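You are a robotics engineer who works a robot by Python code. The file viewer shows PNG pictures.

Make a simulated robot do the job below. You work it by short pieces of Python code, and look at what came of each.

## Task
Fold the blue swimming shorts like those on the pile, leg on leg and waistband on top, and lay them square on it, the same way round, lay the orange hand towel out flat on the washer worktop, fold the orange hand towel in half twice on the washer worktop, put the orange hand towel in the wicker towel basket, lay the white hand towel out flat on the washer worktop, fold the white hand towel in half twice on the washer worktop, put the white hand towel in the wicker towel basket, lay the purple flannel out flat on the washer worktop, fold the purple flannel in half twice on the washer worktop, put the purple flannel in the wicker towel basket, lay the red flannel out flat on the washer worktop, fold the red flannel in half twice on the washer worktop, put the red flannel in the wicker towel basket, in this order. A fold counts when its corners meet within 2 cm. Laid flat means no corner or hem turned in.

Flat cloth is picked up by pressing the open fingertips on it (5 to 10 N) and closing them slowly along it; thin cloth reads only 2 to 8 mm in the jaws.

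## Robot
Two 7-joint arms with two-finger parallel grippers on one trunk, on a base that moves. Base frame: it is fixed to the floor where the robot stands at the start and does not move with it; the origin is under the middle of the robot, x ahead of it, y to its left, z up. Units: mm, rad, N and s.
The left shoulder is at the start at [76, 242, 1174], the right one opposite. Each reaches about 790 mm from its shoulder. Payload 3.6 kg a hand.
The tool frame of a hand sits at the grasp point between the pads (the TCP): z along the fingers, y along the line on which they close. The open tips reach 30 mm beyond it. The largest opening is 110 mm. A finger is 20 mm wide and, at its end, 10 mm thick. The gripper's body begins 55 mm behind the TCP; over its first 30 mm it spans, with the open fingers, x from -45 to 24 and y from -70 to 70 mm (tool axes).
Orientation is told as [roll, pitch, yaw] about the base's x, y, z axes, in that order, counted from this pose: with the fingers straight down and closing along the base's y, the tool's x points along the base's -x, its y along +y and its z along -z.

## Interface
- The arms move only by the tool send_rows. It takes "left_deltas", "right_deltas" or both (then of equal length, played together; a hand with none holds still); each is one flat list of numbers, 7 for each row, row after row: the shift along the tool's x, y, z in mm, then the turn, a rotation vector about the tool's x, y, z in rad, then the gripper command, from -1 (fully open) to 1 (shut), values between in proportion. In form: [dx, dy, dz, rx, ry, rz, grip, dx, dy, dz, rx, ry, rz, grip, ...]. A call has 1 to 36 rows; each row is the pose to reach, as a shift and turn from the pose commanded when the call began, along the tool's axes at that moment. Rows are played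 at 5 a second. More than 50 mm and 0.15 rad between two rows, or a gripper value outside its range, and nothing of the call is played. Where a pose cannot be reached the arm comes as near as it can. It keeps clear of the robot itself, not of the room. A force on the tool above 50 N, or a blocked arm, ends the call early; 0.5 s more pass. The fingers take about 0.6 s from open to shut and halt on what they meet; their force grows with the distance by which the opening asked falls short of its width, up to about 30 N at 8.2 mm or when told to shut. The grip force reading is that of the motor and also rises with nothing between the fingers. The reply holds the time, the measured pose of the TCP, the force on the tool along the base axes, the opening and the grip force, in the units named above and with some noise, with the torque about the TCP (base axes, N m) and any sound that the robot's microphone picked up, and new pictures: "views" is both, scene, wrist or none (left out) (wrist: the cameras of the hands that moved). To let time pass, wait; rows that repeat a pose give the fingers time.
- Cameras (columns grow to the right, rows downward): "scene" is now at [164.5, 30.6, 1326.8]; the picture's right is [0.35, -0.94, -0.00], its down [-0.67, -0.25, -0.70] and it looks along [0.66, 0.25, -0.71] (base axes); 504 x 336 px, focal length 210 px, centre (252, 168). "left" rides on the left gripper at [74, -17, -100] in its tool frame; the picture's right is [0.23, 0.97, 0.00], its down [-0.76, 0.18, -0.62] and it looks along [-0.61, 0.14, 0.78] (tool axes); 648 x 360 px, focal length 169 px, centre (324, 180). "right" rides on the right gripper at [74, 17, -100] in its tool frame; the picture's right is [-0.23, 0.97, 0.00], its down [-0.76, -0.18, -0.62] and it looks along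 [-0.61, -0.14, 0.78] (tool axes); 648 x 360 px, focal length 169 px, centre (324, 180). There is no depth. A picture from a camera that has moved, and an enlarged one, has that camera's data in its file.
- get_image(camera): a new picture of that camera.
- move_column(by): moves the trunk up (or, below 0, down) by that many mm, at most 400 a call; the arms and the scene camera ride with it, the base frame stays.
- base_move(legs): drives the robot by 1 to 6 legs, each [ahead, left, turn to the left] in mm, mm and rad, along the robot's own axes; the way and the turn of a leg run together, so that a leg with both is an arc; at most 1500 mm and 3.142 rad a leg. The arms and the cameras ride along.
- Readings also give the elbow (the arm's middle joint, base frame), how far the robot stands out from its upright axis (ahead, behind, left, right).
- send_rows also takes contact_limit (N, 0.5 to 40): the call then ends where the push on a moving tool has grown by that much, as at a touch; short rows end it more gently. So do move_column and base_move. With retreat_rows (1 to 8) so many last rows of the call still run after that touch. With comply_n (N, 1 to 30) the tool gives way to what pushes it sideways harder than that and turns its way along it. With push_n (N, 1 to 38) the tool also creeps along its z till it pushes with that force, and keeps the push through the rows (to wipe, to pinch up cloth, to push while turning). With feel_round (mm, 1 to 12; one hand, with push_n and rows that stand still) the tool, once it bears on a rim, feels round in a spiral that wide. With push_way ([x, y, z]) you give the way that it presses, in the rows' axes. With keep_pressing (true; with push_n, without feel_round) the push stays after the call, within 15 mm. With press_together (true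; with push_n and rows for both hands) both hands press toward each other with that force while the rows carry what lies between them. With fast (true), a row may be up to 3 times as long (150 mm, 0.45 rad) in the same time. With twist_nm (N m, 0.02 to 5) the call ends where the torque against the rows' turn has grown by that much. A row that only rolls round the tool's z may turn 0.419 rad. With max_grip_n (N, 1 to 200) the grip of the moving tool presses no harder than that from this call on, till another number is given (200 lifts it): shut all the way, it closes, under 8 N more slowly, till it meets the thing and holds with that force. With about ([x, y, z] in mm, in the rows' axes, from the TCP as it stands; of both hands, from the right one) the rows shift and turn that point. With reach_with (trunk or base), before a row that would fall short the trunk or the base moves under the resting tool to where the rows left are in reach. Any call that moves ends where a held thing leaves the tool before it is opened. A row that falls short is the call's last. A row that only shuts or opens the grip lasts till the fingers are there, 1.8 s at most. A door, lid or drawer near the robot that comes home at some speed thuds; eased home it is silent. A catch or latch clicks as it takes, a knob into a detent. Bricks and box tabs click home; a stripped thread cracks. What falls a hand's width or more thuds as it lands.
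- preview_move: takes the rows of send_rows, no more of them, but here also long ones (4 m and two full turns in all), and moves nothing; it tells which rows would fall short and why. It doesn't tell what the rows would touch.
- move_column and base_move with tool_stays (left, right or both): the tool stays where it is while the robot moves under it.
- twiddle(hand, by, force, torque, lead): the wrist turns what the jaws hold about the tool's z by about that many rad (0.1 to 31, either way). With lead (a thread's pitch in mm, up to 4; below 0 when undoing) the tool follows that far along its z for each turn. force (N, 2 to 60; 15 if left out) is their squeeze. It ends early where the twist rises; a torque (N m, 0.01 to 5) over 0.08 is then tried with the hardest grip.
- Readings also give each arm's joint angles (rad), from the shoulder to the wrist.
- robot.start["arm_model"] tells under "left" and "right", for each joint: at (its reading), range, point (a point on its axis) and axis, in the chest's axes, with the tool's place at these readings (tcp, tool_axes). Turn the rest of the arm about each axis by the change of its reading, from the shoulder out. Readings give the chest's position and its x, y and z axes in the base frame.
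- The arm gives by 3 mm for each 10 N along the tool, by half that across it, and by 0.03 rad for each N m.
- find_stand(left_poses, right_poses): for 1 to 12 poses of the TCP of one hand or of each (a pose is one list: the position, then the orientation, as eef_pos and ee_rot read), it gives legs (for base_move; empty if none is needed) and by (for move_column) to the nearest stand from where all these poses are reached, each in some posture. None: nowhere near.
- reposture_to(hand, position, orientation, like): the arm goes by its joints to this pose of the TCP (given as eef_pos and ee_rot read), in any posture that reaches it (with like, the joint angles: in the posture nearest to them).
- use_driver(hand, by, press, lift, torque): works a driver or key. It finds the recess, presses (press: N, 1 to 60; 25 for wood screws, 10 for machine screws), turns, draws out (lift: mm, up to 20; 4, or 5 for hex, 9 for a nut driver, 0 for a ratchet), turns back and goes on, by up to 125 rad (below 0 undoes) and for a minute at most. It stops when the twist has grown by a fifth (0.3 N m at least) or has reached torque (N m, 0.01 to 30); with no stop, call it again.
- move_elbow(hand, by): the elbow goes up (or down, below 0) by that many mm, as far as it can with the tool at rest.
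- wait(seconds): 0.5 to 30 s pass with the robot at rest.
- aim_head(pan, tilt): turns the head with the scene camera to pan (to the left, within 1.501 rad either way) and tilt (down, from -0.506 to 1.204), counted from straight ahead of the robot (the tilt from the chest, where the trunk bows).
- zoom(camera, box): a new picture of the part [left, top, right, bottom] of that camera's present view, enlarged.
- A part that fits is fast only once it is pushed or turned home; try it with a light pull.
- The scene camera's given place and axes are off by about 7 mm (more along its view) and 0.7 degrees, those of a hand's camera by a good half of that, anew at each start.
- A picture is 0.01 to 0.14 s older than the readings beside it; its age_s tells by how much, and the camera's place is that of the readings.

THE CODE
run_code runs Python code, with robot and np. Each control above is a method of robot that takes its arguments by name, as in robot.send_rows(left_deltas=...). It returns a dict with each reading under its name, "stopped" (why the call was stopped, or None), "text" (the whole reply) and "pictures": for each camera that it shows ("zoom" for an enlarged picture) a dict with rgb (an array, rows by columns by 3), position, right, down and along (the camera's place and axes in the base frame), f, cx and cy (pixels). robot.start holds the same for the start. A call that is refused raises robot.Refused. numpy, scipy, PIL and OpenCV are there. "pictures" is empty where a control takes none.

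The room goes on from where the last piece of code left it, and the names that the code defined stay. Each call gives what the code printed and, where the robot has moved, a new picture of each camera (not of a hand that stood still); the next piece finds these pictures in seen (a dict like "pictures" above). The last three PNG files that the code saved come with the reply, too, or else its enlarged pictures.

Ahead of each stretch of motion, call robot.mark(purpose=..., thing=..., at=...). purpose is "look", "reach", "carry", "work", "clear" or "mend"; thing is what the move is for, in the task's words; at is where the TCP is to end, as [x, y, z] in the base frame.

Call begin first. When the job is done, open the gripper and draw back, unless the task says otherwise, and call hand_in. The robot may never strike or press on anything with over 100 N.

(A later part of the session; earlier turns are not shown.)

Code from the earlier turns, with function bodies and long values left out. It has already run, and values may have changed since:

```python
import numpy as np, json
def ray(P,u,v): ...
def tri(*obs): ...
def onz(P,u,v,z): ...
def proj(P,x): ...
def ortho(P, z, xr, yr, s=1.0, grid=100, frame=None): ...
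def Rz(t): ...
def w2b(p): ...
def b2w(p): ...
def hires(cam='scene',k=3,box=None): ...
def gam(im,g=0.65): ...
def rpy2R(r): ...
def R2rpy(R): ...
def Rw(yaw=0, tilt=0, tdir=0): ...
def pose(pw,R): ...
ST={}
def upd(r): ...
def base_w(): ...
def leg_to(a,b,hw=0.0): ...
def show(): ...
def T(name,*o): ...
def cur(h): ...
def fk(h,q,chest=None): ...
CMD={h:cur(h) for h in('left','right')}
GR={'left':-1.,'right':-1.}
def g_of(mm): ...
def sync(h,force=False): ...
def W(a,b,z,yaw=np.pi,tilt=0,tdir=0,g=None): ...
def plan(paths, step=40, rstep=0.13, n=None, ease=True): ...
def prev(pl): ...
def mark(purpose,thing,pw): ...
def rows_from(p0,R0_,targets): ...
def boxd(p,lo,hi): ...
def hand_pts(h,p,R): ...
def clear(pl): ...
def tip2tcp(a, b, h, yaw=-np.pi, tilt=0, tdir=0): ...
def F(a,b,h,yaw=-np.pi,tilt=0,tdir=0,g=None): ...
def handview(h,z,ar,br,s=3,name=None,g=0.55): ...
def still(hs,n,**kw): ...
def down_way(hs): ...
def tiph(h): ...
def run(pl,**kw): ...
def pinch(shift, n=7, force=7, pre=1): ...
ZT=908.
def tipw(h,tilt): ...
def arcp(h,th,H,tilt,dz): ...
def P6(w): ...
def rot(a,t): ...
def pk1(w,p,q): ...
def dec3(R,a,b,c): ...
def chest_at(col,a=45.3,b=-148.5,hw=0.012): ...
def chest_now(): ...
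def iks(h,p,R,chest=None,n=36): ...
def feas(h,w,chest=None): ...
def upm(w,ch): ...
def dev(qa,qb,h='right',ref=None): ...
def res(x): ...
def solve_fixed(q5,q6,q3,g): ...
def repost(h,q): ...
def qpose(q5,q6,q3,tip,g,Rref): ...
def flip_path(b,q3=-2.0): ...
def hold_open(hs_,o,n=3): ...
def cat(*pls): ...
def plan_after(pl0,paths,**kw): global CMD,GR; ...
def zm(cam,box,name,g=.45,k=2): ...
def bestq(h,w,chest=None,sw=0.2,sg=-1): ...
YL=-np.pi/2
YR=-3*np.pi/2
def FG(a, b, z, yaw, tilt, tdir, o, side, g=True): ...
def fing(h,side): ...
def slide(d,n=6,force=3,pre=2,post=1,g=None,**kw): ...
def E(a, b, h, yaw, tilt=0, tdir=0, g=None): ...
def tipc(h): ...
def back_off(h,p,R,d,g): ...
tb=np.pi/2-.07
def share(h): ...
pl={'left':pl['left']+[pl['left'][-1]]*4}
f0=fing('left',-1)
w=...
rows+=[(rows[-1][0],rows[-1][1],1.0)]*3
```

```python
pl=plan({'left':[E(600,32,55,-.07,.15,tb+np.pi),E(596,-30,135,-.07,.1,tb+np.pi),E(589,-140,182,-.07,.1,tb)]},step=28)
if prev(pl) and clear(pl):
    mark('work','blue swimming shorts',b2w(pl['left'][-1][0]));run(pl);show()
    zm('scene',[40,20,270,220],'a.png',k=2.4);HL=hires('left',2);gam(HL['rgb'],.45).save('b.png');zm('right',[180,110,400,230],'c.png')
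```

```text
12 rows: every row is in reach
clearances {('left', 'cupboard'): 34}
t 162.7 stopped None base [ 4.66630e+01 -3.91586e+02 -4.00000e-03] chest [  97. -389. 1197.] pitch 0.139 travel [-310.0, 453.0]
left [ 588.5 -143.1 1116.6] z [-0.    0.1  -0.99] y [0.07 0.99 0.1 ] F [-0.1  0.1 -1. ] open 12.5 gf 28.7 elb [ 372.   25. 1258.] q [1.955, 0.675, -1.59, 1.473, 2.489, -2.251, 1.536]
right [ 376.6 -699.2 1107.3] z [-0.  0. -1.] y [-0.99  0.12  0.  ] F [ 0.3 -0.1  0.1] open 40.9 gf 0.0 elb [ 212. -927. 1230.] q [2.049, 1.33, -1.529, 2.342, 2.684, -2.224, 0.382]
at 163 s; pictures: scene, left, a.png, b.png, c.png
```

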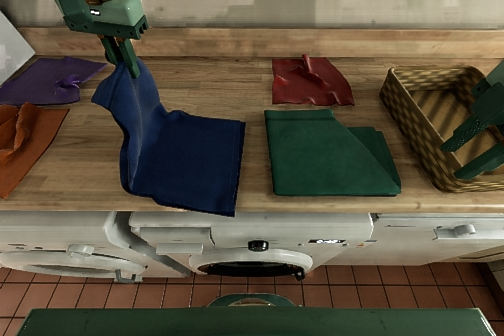

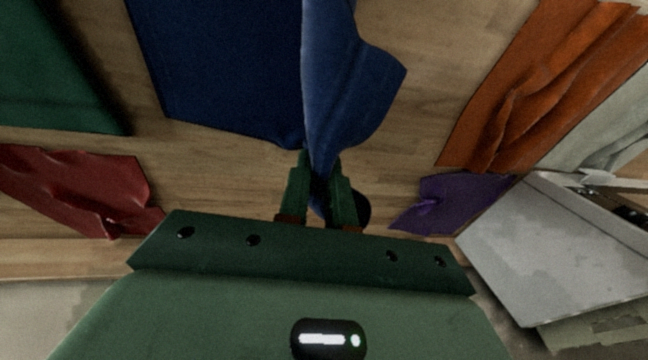

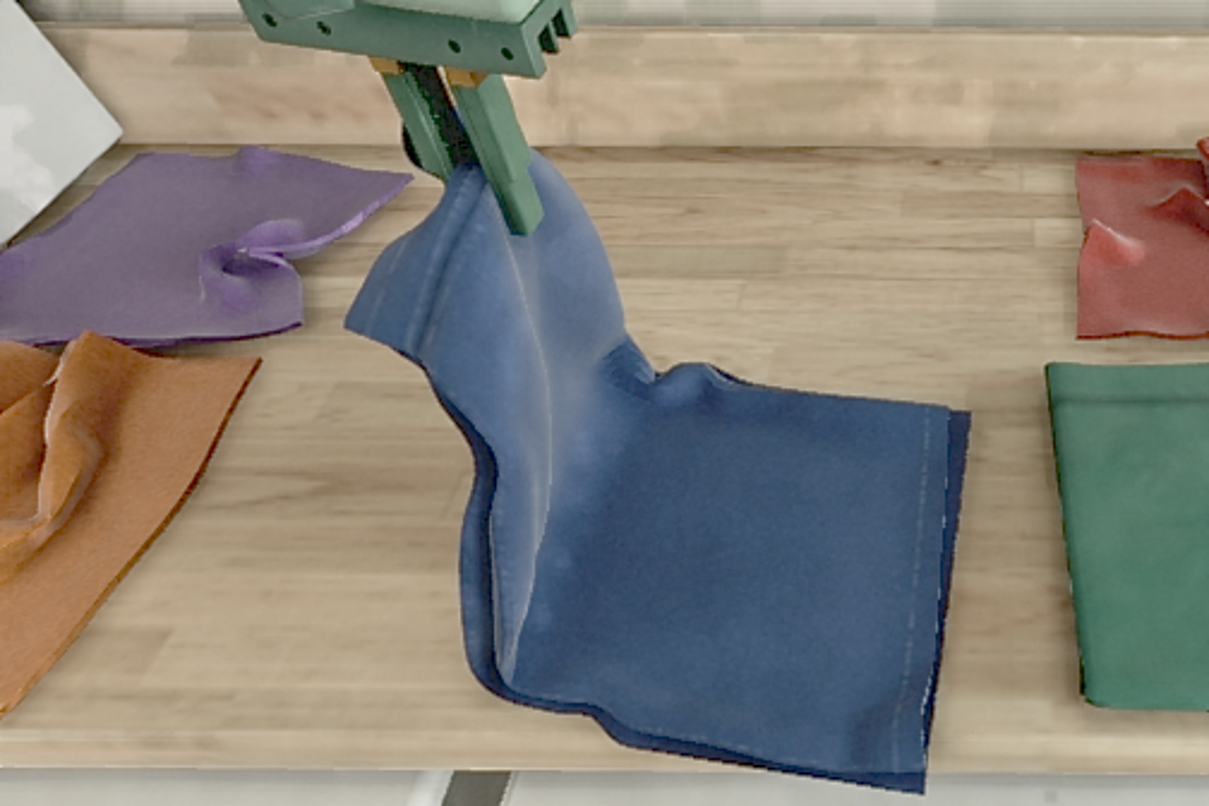

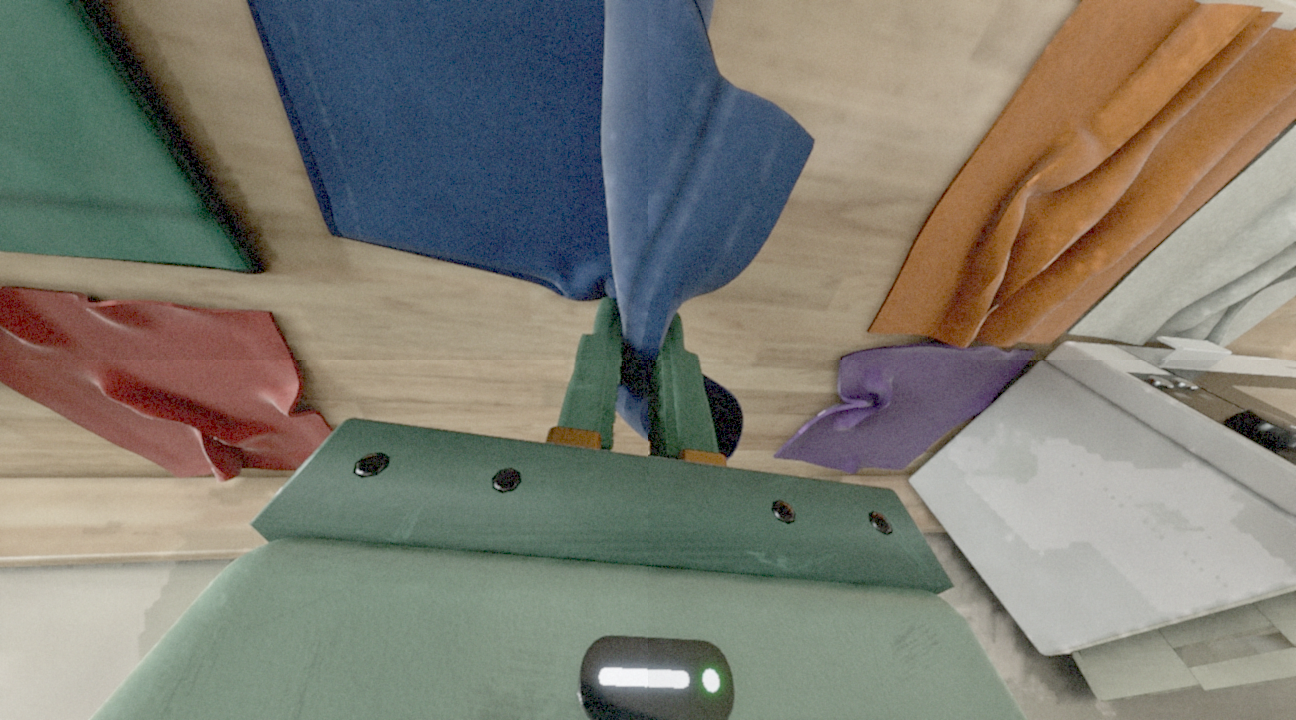

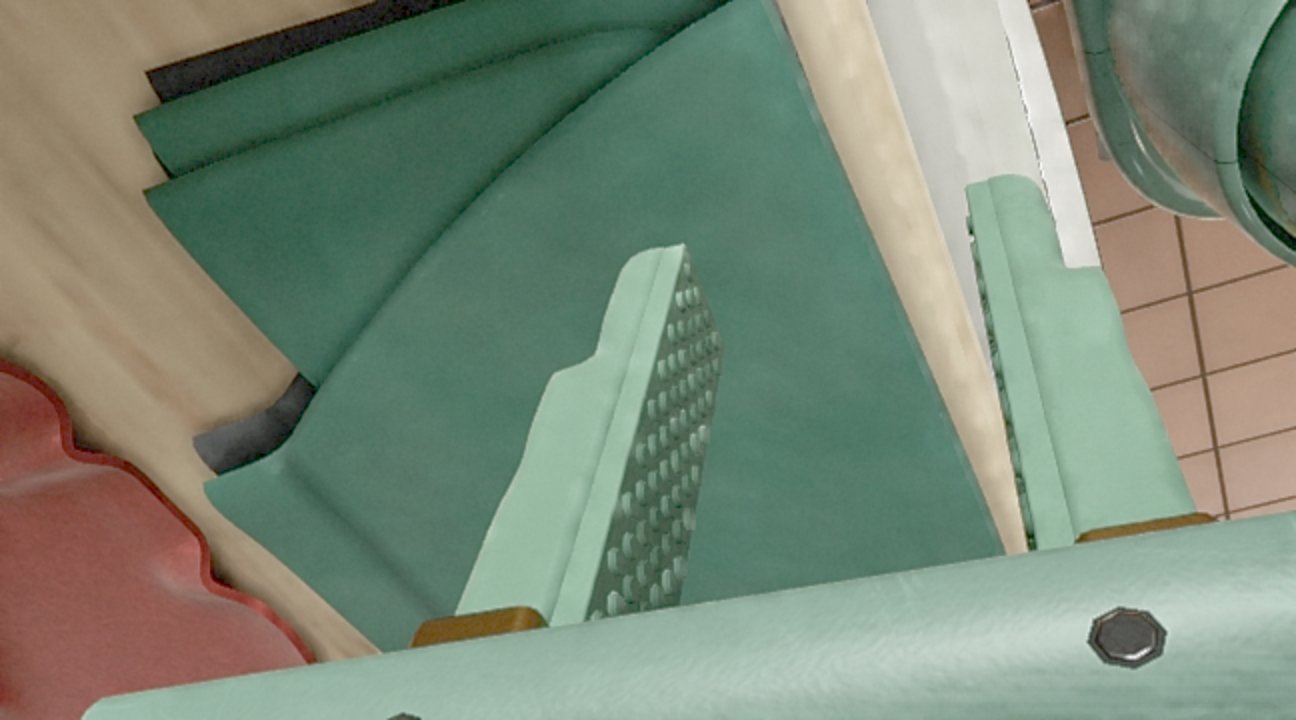

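```python
pl=plan({'left':[E(584,-230,168,-.07,.55,tb),E(578,-305,120,-.07,.85,tb),E(574,-352,42,-.07,.8,tb)]},step=26)
if prev(pl) and clear(pl):
    mark('work','blue swimming shorts',b2w(pl['left'][-1][0]));run(pl);show()
    ZS=zm('scene',[110,60,320,230],'a.png',k=2.4);HL=hires('left',2);gam(HL['rgb'],.45).save('b.png')
```

```text
13 rows: every row is in reach
clearances {('left', 'cupboard'): 37}
t 166.4 stopped None base [ 4.66630e+01 -3.91586e+02 -6.00000e-03] chest [  98. -390. 1197.] pitch 0.140 travel [-310.0, 453.0]
left [ 572.9 -373.9  970.5] z [ 0.05  0.71 -0.7 ] y [0.05 0.7  0.72] F [0.2 0.  0. ] open 9.9 gf 20.3 elb [ 398. -287. 1190.] q [1.751, -0.38, -2.138, 0.744, 2.515, -2.414, 1.883]
right [ 376.8 -699.4 1107.1] z [-0.  0. -1.] y [-0.99  0.12  0.  ] F [ 0.2 -0.3  0. ] open 40.9 gf 0.0 elb [ 212. -927. 1230.] q [2.049, 1.33, -1.529, 2.342, 2.686, -2.224, 0.384]
at 167 s; pictures: scene, left, a.png, b.png
```

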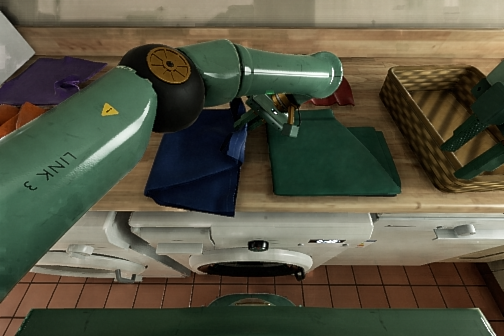

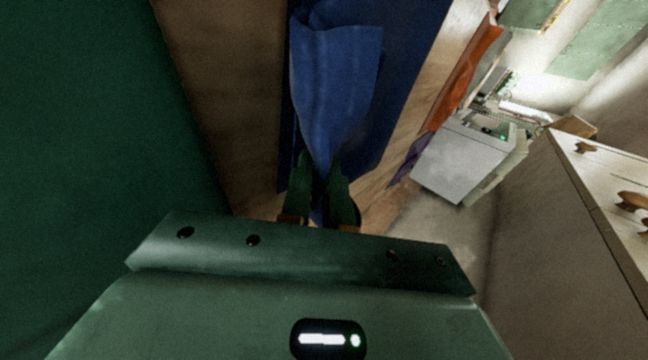

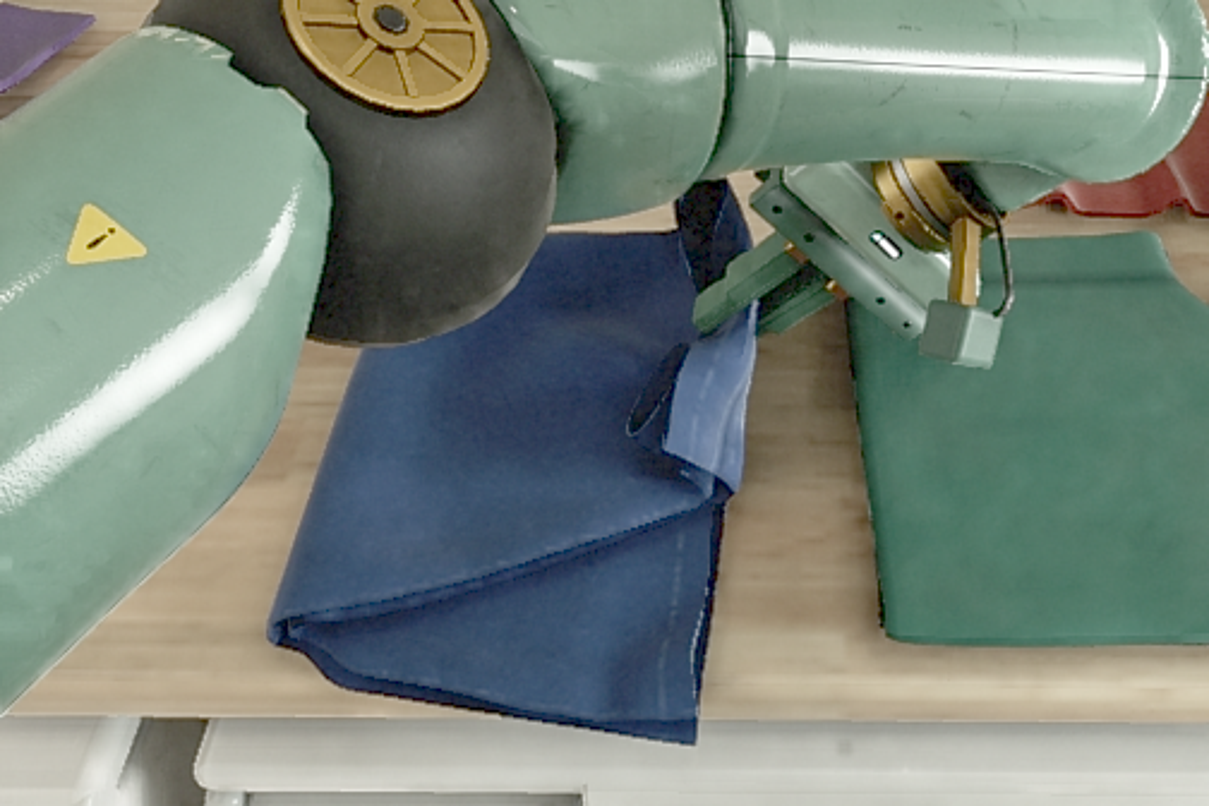

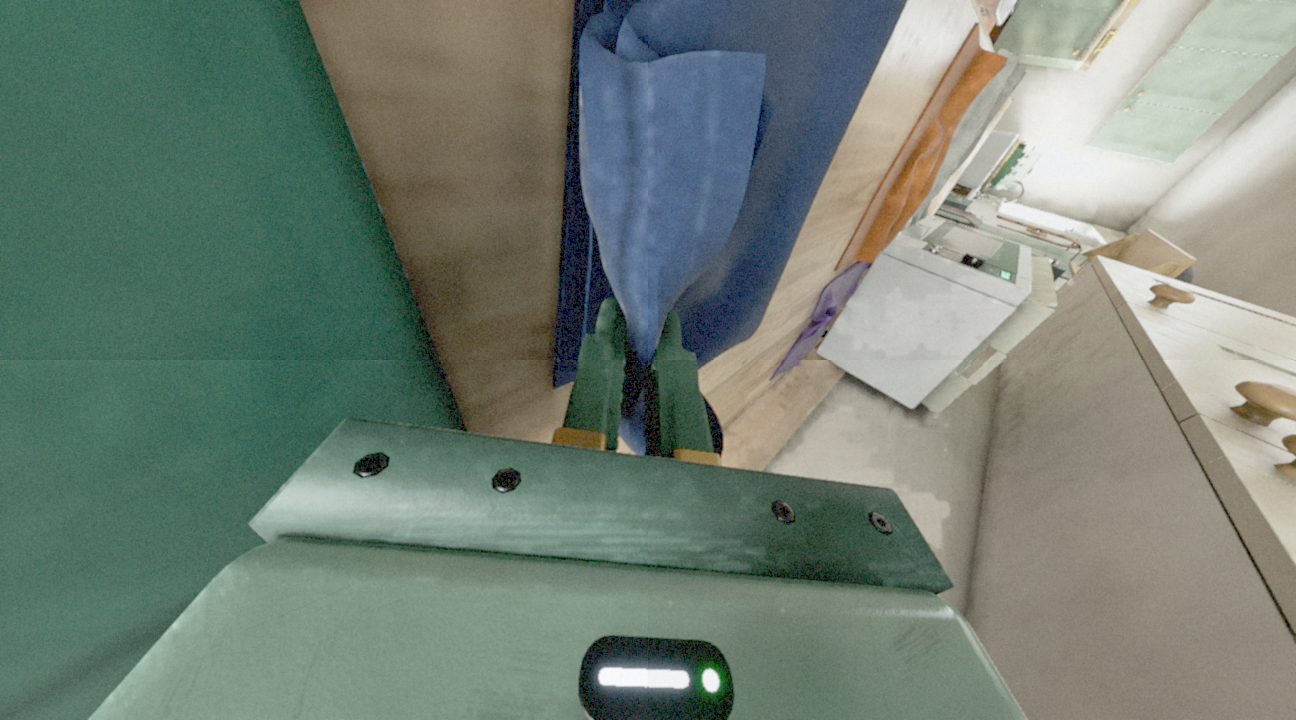

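```python
p,R=CMD['left']
p1={'left':[(p,R,g_of(36))]+[back_off('left',p,R,d,g_of(36)) for d in(10,28)]}
pl=plan_after(p1,{'left':[E(570,-385,105,-.07,.6,tb,g=45),E(540,-250,170,-.07,.1,tb,g=60)]},step=35)
if prev(pl) and clear(pl):
    mark('clear','blue swimming shorts',b2w(pl['left'][-1][0]));run(pl);show()
    H7=hires(k=4,box=[110,60,320,230]);ZS=zm('scene',[130,70,310,220],'a.png',k=2.4);HL=hires('left',3);gam(HL['rgb'][:700,300:1500],.45).save('b.png')
    gam(ortho(H7,922,(330,740),(-480,-80),2.2,frame=w2b,grid=50),.45).save('c.png')
```

```text
11 rows: every row is in reach
clearances {}
t 169.5 stopped None base [ 4.66630e+01 -3.91586e+02 -6.00000e-03] chest [  98. -390. 1197.] pitch 0.140 travel [-310.0, 453.0]
left [ 539.9 -253.4 1107.4] z [ 0.01  0.1  -1.  ] y [0.08 0.99 0.1 ] F [ 0.1 -0.8  0.1] open 60.1 gf 0.1 elb [ 400.  -22. 1245.] q [1.878, 0.508, -1.473, 1.653, 2.525, -2.299, 1.92]
right [ 376.8 -699.7 1107. ] z [-0.  0. -1.] y [-0.99  0.12  0.  ] F [ 0.5 -0.2  0.3] open 40.9 gf 0.0 elb [ 212. -928. 1229.] q [2.049, 1.33, -1.527, 2.342, 2.686, -2.224, 0.384]
at 170 s; pictures: scene, left, a.png, b.png, c.png
```

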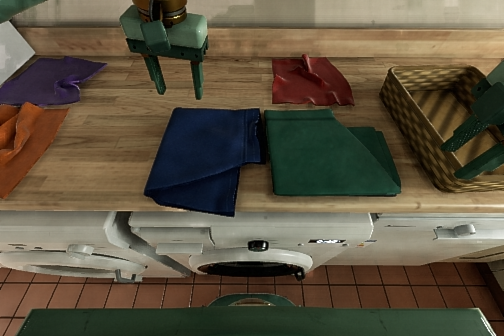

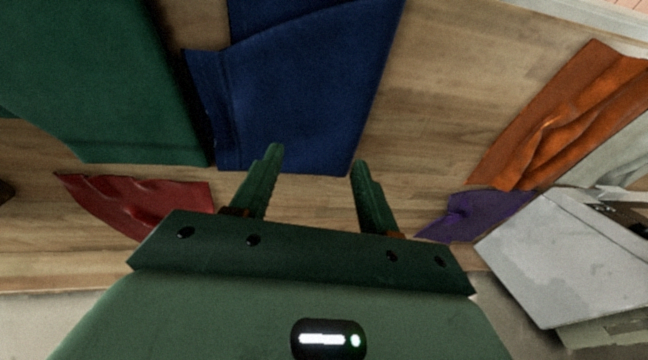

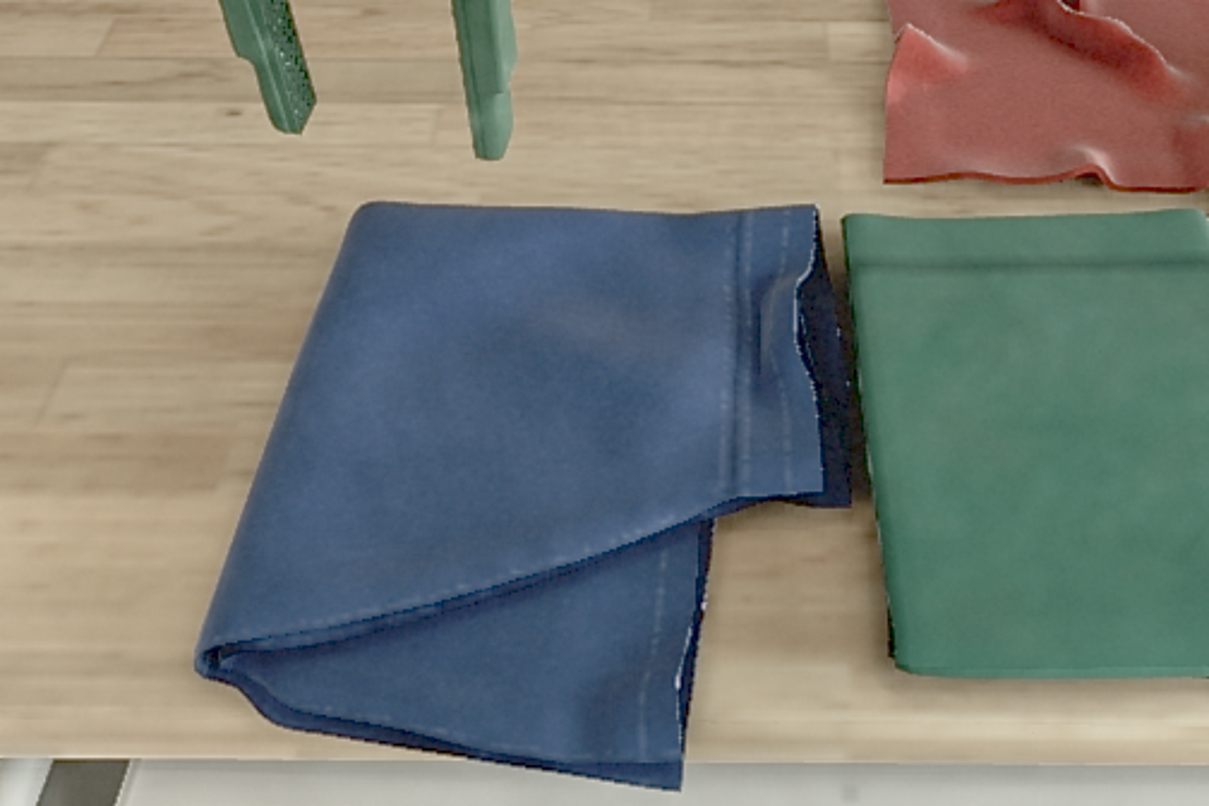

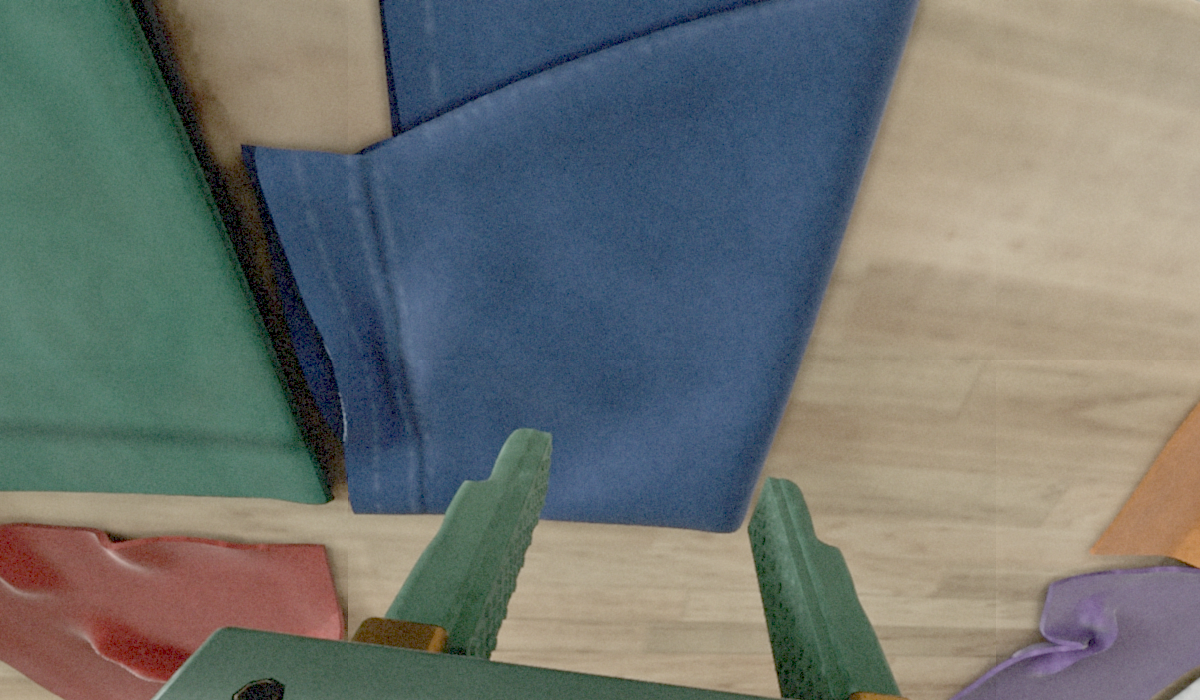

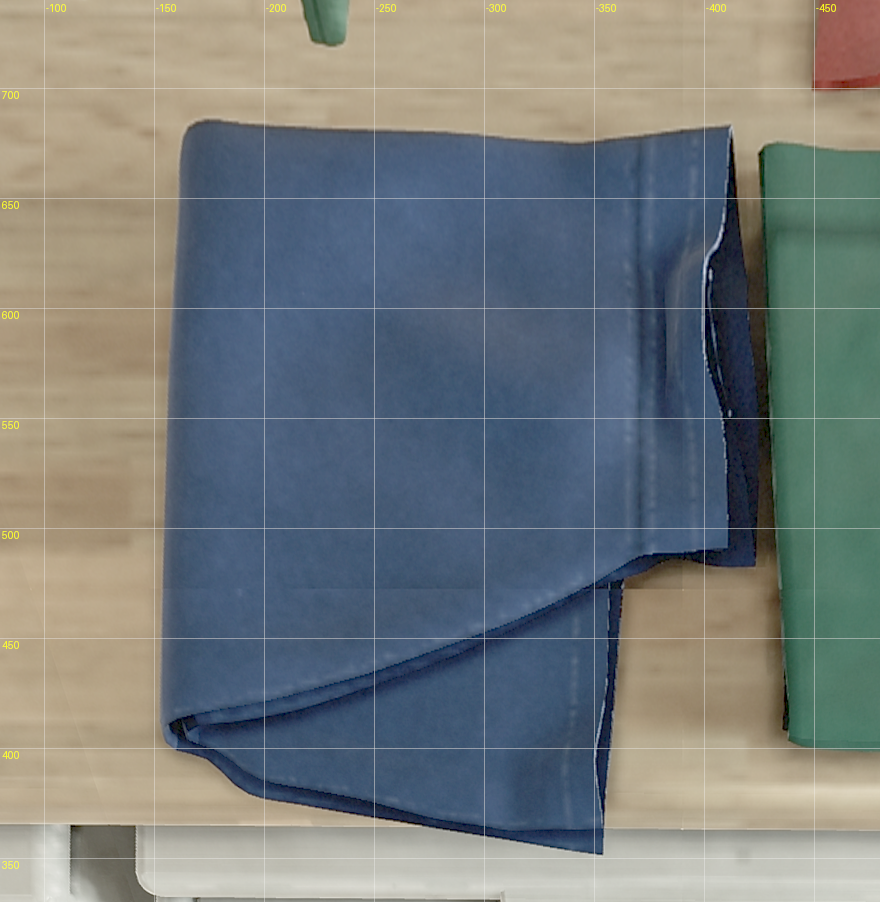

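```python
Y0=YL-.035
pl=plan({'left':[E(535,-270,60,Y0+.3,0,0,g=110),E(535,-270,20,Y0,0,0,g=110)]},step=35)
def slide_path(paths,force,step=22,rstep=.11,pre=0):
    pl=plan(paths,step=step,rstep=rstep)
    pl={h:[(CMD[h][0],CMD[h][1],GR[h])]*pre+v for h,v in pl.items()}
    if prev(pl): return run(pl,push_n=force,push_way=down_way(list(paths)))
if prev(pl) and clear(pl):
    mark('work','blue swimming shorts',[535,-215,945]);run(pl)
    r=run(still(['left'],5),push_n=6,push_way=down_way(['left']));print(tipc('left'),share('left'))
    hz=tipc('left')[2]
    r=slide_path({'left':[E(535,-212,hz,Y0+.2)]},6);show();print(share('left'))
    H7=hires(k=4,box=[90,60,320,230]);gam(ortho(H7,922,(330,760),(-480,-20),2.2,frame=w2b,grid=50),.45).save('c.png')
```

```text
14 rows: every row is in reach
clearances {}
[ 535.4 -270.7   10.8] (-0.0, 3.0)
5 rows: every row is in reach
t 175.4 stopped None base [ 4.66630e+01 -3.91586e+02 -6.00000e-03] chest [  97. -390. 1197.] pitch 0.139 travel [-310.0, 453.0]
left [ 535.  -213.9  947.8] z [ 0. -0. -1.] y [0.99 0.16 0.  ] F [-0.  -3.1  5.4] open 110.0 gf 0.0 elb [ 360.    6. 1069.] q [1.175, 0.597, -1.028, 1.766, 2.042, -2.346, 0.456]
right [ 376.2 -699.8 1107.2] z [ 0.  0. -1.] y [-0.99  0.12  0.  ] F [ 0.2 -0.1  0.2] open 40.9 gf 0.0 elb [ 211. -927. 1230.] q [2.047, 1.33, -1.529, 2.342, 2.683, -2.222, 0.382]
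(1.3, 5.4)
at 175 s; pictures: scene, left, c.png
```

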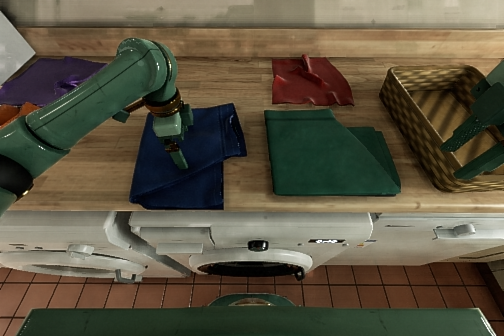

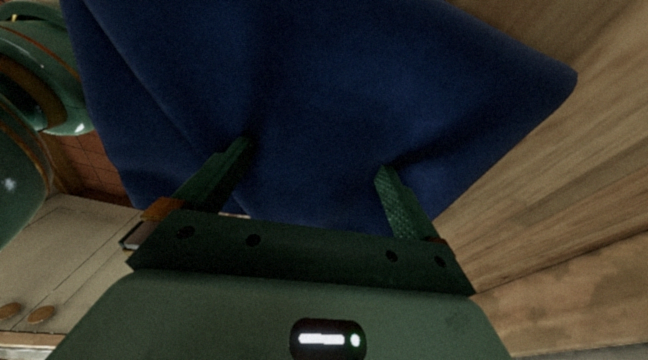

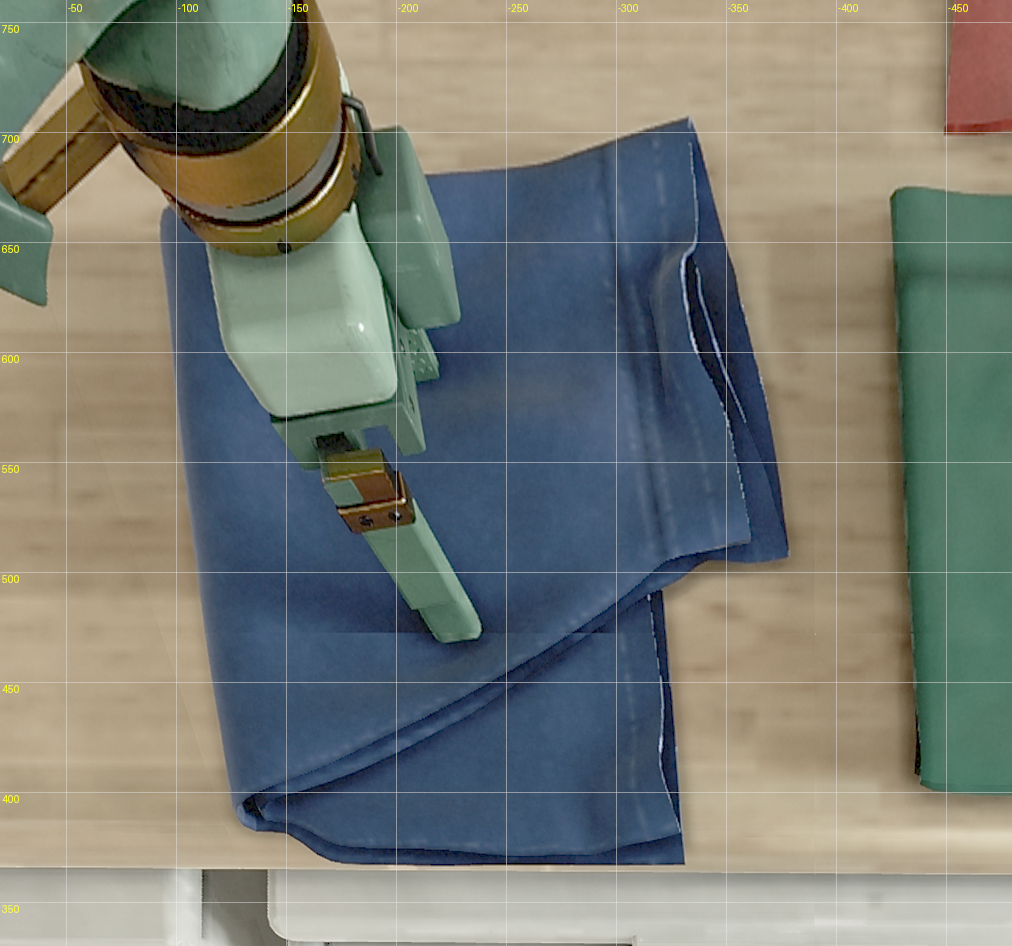

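```python
mark('work','blue swimming shorts',[462,-222,948])
r=slide_path({'left':[E(528,-203,hz,Y0+.75),E(497,-208,hz,Y0+1.3),E(462,-222,hz,Y0+1.68)]},6,step=22,rstep=.12);show();print(share('left'))
H7=hires(k=4,box=[60,60,320,250]);gam(ortho(H7,922,(300,700),(-480,20),2.2,frame=w2b,grid=50),.45).save('c.png')
```

```text
14 rows: every row is in reach
t 178.7 stopped None base [ 4.66630e+01 -3.91586e+02 -4.00000e-03] chest [  97. -389. 1197.] pitch 0.139 travel [-310.0, 453.0]
left [ 462.9 -220.2  947.6] z [ 0.  0. -1.] y [-0.07  1.    0.  ] F [2.2 1.4 5.5] open 109.8 gf 0.0 elb [ 351.   46. 1119.] q [1.37, 0.761, -1.363, 2.07, 2.026, -2.047, 2.035]
right [ 376.6 -698.9 1107.3] z [-0.  0. -1.] y [-0.99  0.12  0.  ] F [0.3 0.  0. ] open 40.9 gf 0.1 elb [ 212. -928. 1230.] q [2.047, 1.33, -1.529, 2.342, 2.683, -2.222, 0.382]
(-0.1, 5.5)
at 180 s; pictures: scene, left, c.png
```

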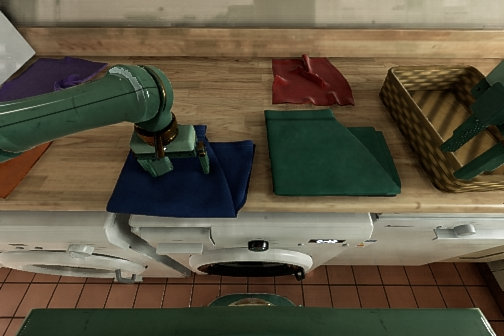

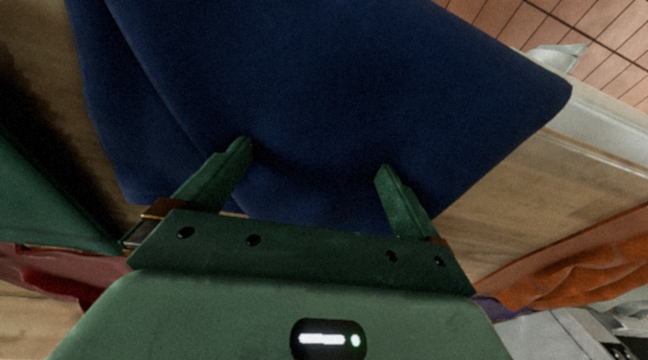

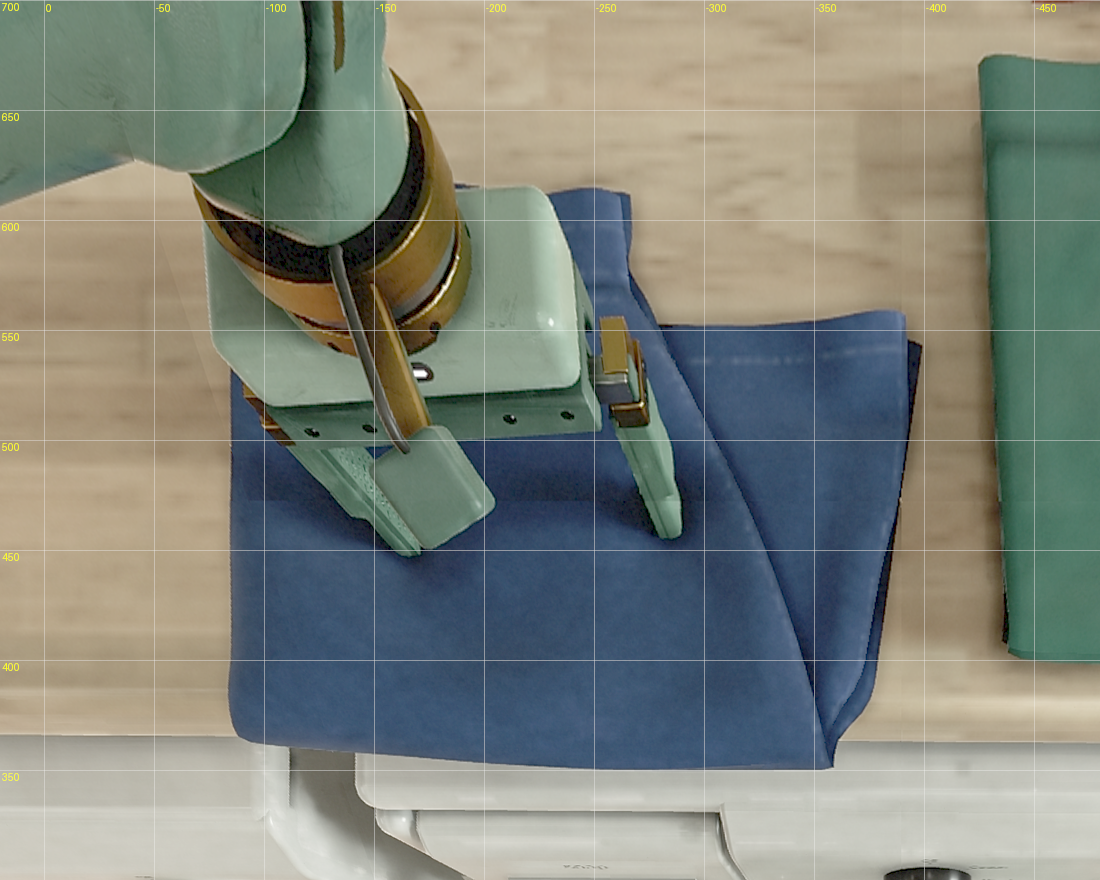

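```python
PS=hires('scene',3)
gam(PS['rgb'],.7).save('s.png')
gam(ortho(PS,918,(300,1000),(-1100,200),1.1,frame=w2b,grid=50),.6).save('o.png')
```

```text
at 180 s; pictures: s.png, o.png
```

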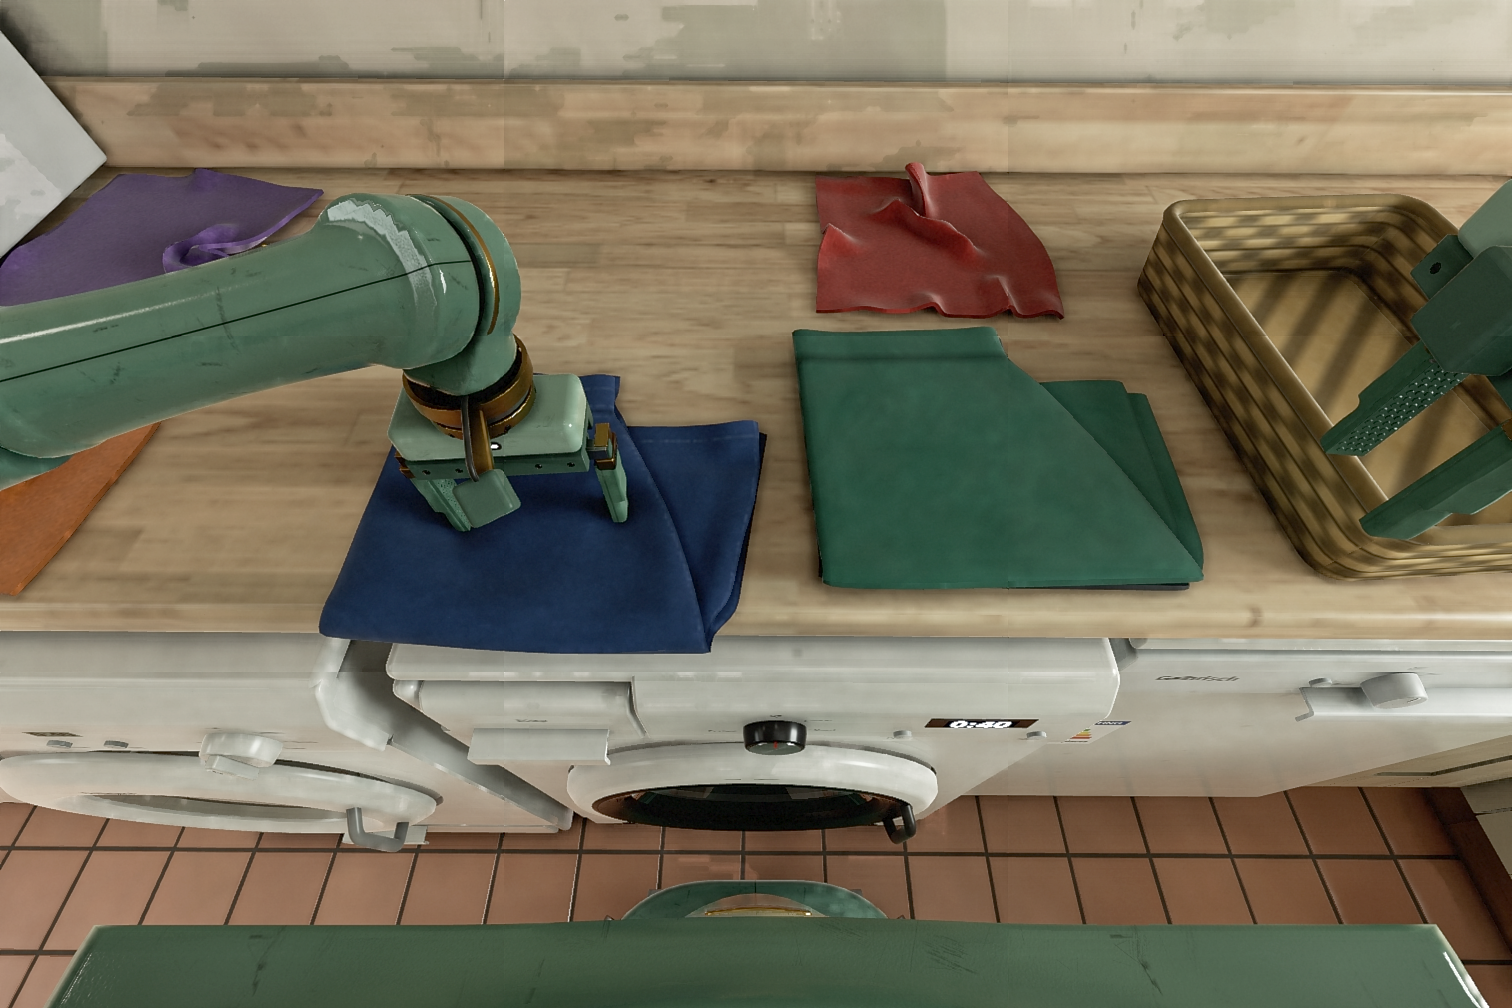

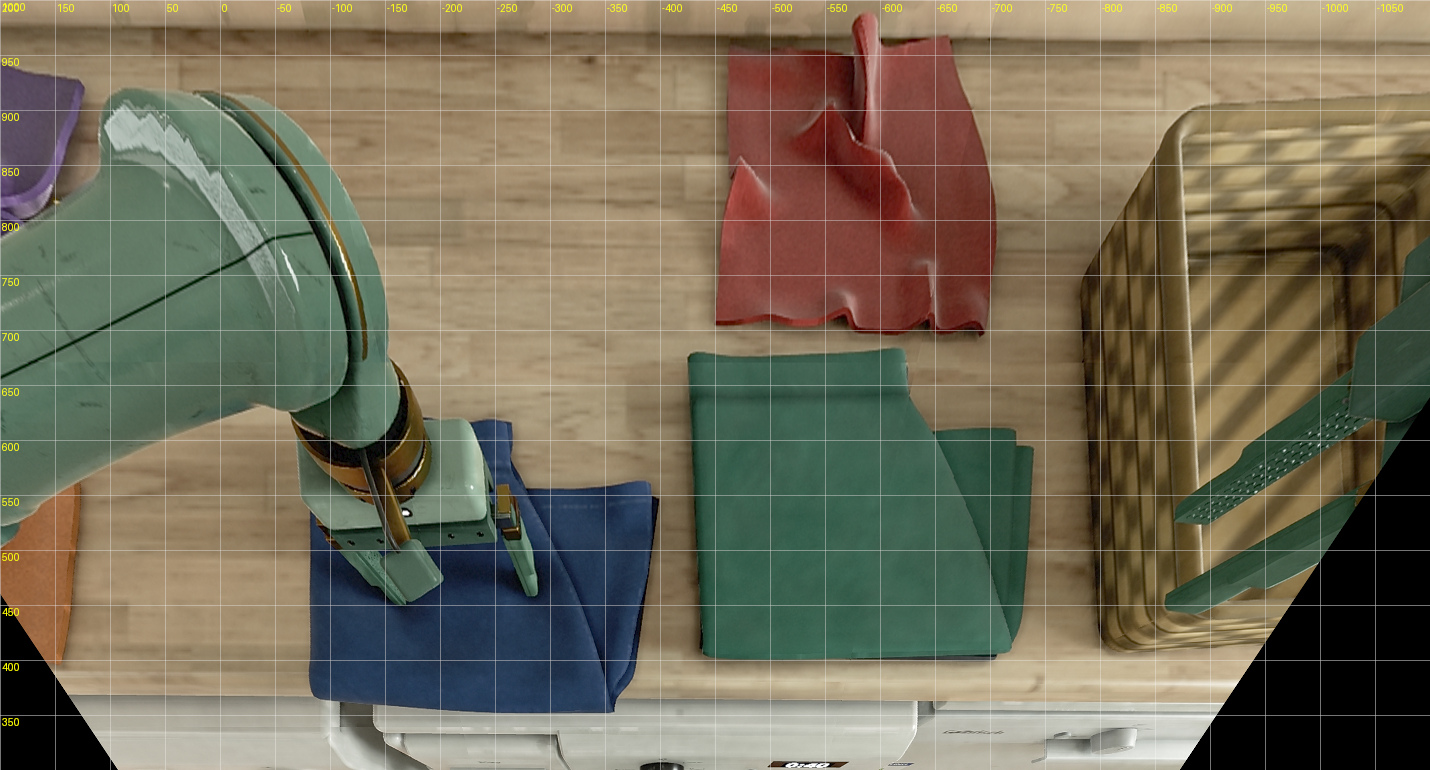

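```python
show()
for ba,col in ((-130,200),(-100,200),(-130,100),(-160,100),(-100,300)):
    ch=chest_at(col,ba,-391,0)
    print('base',ba,'col',col)
    for nm,(a,db,h,t) in dict(pre=(325,0,15,1.25),grasp=(365,0,4,1.25),lift=(560,0,310,.8),touch=(650,-345,280,.8),end=(428,-345,36,1.25),out=(370,-345,55,1.25)).items():
        for hh,b,y in(('left',-112,YL),('right',-325,YR)):
            print('  ',nm,hh,feas(hh,E(a,b+db,h,y,t,0),ch).split('| q6-1')[1])
```

```text
t 178.7 stopped None base [ 4.66630e+01 -3.91586e+02 -4.00000e-03] chest [  97. -389. 1197.] pitch 0.139 travel [-310.0, 453.0]
left [ 462.9 -220.2  947.6] z [ 0.  0. -1.] y [-0.07  1.    0.  ] F [2.2 1.4 5.5] open 109.8 gf 0.0 elb [ 351.   46. 1119.] q [1.37, 0.761, -1.363, 2.07, 2.026, -2.047, 2.035]
right [ 376.6 -698.9 1107.3] z [-0.  0. -1.] y [-0.99  0.12  0.  ] F [0.3 0.  0. ] open 40.9 gf 0.1 elb [ 212. -928. 1230.] q [2.047, 1.33, -1.529, 2.342, 2.683, -2.222, 0.382]
base -130 col 200
   pre left  sw #################........ best -60 m0.80 q[-0.2, 0.4, -0.3, 1.7, -0.9, -0.4, -0.1]
   pre right  sw .....###############..... best 0 m0.34 q[0.5, -0.1, -1.6, 1.2, -0.3, -1.6, 0.7]
   grasp left  sw #################........ best -40 m0.95 q[0.0, 0.6, -0.7, 1.6, -0.9, -0.6, 0.3]
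   grasp right  sw .....##############...... best 0 m0.28 q[0.6, -0.1, -1.6, 1.0, -0.3, -1.4, 0.7]
   lift left  sw #################........ best -10 m1.12 q[1.5, 0.7, -1.3, 1.4, 1.3, -1.2, -0.5]
   lift right  sw ......#############...... best 0 m0.17 q[1.6, -0.2, -1.6, 0.7, 1.3, -1.3, -0.1]
   touch left  none
   touch right  sw ##################....... best -70 m0.55 q[1.3, 0.2, -0.3, 0.6, 0.6, -1.2, -1.2]
   end left  sw .....##############...... best 0 m0.24 q[0.8, -0.2, -1.6, 0.9, -0.2, -1.3, 0.7]
   end right  sw #################........ best -29 m1.02 q[0.3, 0.7, -0.9, 1.5, -0.6, -0.7, 0.3]
   out left  sw .....###############..... best 0 m0.36 q[0.7, -0.0, -1.6, 1.2, -0.2, -1.6, 0.6]
   out right  sw #################........ best -60 m0.76 q[-0.1, 0.4, -0.3, 1.8, -0.5, -0.5, -0.4]
base -100 col 200
   pre left  sw #################........ best -60 m0.74 q[-0.3, 0.4, -0.3, 1.8, -1.0, -0.4, 0.0]
   pre right  sw .....###############..... best 0 m0.37 q[0.5, -0.0, -1.6, 1.2, -0.3, -1.6, 0.7]
   grasp left  sw #################........ best -49 m0.87 q[-0.1, 0.5, -0.5, 1.6, -1.0, -0.5, 0.2]
   grasp right  sw .....###############..... best 0 m0.32 q[0.6, -0.1, -1.6, 1.1, -0.3, -1.5, 0.7]
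   lift left  sw #################........ best -40 m0.97 q[1.0, 0.6, -0.7, 1.5, 1.1, -1.6, -0.5]
   lift right  sw .....##############...... best 0 m0.27 q[1.6, -0.1, -1.6, 0.9, 1.2, -1.4, 0.1]
   touch left  none
   touch right  sw ##################....... best -10 m0.90 q[1.5, 0.5, -1.4, 0.9, 1.3, -1.0, -0.7]
   end left  sw .....###############..... best 0 m0.30 q[0.7, -0.1, -1.6, 1.0, -0.2, -1.4, 0.7]
   end right  sw #################........ best -49 m0.92 q[0.1, 0.5, -0.5, 1.6, -0.6, -0.5, -0.1]
   out left  sw .....###############..... best 0 m0.38 q[0.6, -0.0, -1.6, 1.3, -0.2, -1.6, 0.6]
   out right  sw #################........ best -70 m0.68 q[-0.2, 0.3, -0.2, 1.8, -0.3, -0.4, -0.7]
base -130 col 100
   pre left  sw ################......... best -90 m0.39 q[-0.3, 0.1, 0.1, 2.1, 0.3, -0.6, -1.5]
   pre right  sw .....###############..... best 0 m0.43 q[0.7, 0.0, -1.6, 1.6, -0.0, -1.9, 0.6]
   grasp left  sw ################......... best -80 m0.52 q[-0.2, 0.2, -0.0, 2.0, 0.1, -0.5, -1.2]
   grasp right  sw .....###############..... best 0 m0.42 q[0.8, 0.0, -1.6, 1.5, -0.0, -1.8, 0.6]
   lift left  sw #################........ best -20 m1.09 q[1.6, 0.7, -1.1, 1.4, 1.4, -1.6, -0.5]
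   lift right  sw ......#############...... best 0 m0.20 q[1.9, -0.2, -1.6, 0.8, 1.5, -1.5, -0.1]
   touch left  none
   touch right  sw ##################....... best -29 m0.76 q[1.6, 0.4, -1.0, 0.8, 1.2, -1.3, -0.9]
   end left  sw .....###############..... best 0 m0.40 q[0.9, -0.0, -1.6, 1.4, 0.1, -1.7, 0.6]
   end right  sw ################......... best -70 m0.61 q[0.0, 0.3, -0.1, 1.9, 0.1, -0.7, -1.0]
   out left  sw .....###############..... best 0 m0.43 q[0.9, 0.0, -1.6, 1.6, 0.2, -1.9, 0.6]
   out right  sw ################......... best -90 m0.38 q[-0.1, 0.1, 0.1, 2.1, 0.4, -0.8, -1.4]
base -160 col 100
   pre left  sw ################......... best -80 m0.46 q[-0.2, 0.2, -0.0, 2.1, 0.1, -0.6, -1.2]
   pre right  sw .....###############..... best 0 m0.43 q[0.8, 0.0, -1.6, 1.5, 0.0, -1.8, 0.6]
   grasp left  sw ################......... best -70 m0.61 q[-0.1, 0.3, -0.1, 1.9, -0.0, -0.6, -0.9]
   grasp right  sw .....###############..... best 0 m0.40 q[0.8, -0.0, -1.6, 1.4, -0.0, -1.7, 0.6]
   lift left  sw #################........ best -10 m1.06 q[1.7, 0.7, -1.4, 1.2, 1.5, -1.4, -0.6]
   lift right  none
   touch left  none
   touch right  none
   end left  sw .....###############..... best 0 m0.37 q[1.0, -0.0, -1.6, 1.3, 0.1, -1.6, 0.6]
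   end right  sw #################........ best -70 m0.72 q[0.1, 0.3, -0.2, 1.8, 0.1, -0.7, -1.0]
   out left  sw .....###############..... best 0 m0.42 q[0.9, 0.0, -1.6, 1.5, 0.2, -1.8, 0.6]
   out right  sw ################......... best -80 m0.47 q[-0.0, 0.2, -0.0, 2.0, 0.2, -0.8, -1.2]
base -100 col 300
   pre left  sw ###.#############........ best -10 m1.07 q[0.3, 0.7, -1.3, 1.3, -1.0, -1.1, 1.1]
   pre right  sw .........#######......... best 0 m0.04 q[0.4, -0.4, -1.6, 0.4, -0.7, -1.3, 1.1]
   grasp left  sw ###.##############....... best 0 m0.99 q[0.5, 0.6, -1.6, 1.1, -0.9, -1.1, 1.2]
   grasp right  none
   lift left  sw #################........ best -29 m1.06 q[1.0, 0.7, -0.9, 1.5, 0.9, -1.3, -0.6]
   lift right  sw .....##############...... best 0 m0.22 q[1.4, -0.2, -1.6, 0.8, 1.0, -1.3, 0.0]
   touch left  none
   touch right  sw ##################....... best -40 m0.70 q[1.1, 0.3, -0.8, 0.7, 0.9, -1.0, -1.0]
   end left  none
   end right  sw ##################....... best 0 m0.99 q[0.6, 0.6, -1.6, 1.1, -0.8, -1.0, 1.1]
   out left  sw ......#############...... best 0 m0.17 q[0.5, -0.2, -1.6, 0.7, -0.5, -1.3, 0.9]
   out right  sw ..###############........ best -10 m1.12 q[0.4, 0.7, -1.3, 1.4, -0.8, -1.0, 0.9]
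at 180 s; pictures: none, as the robot has not moved
```

```python
p,R=CMD['left'];pw=b2w(p);print(pw)
mark('work','blue swimming shorts',[pw[0]-23,pw[1],pw[2]])
r=slide_path({'left':[W(pw[0]-23,pw[1],pw[2],Y0+1.68+.04,0,0,None)]},5,step=12)
show()
PS=hires('scene',3,box=[60,100,300,260])
gam(ortho(PS,915,(280,700),(-450,0),2.5,frame=w2b,grid=50),.6).save('o.png')
```

```text
[ 462.94728238 -220.18197869  947.6       ]
4 rows: every row is in reach
t 181.4 stopped None base [ 4.66630e+01 -3.91586e+02 -6.00000e-03] chest [  97. -390. 1197.] pitch 0.139 travel [-310.0, 453.0]
left [ 440.  -220.5  947.9] z [-0.01  0.   -1.  ] y [-0.11  0.99  0.  ] F [1.9 0.1 4.3] open 109.9 gf 0.0 elb [ 347.   52. 1122.] q [1.379, 0.789, -1.389, 2.155, 2.03, -2.032, 2.131]
right [ 376.7 -699.1 1107.3] z [-0.  0. -1.] y [-0.99  0.12  0.  ] F [ 0.2 -0.3  0.1] open 40.9 gf 0.0 elb [ 212. -928. 1230.] q [2.047, 1.33, -1.529, 2.342, 2.683, -2.222, 0.382]
at 182 s; pictures: scene, left, o.png
```

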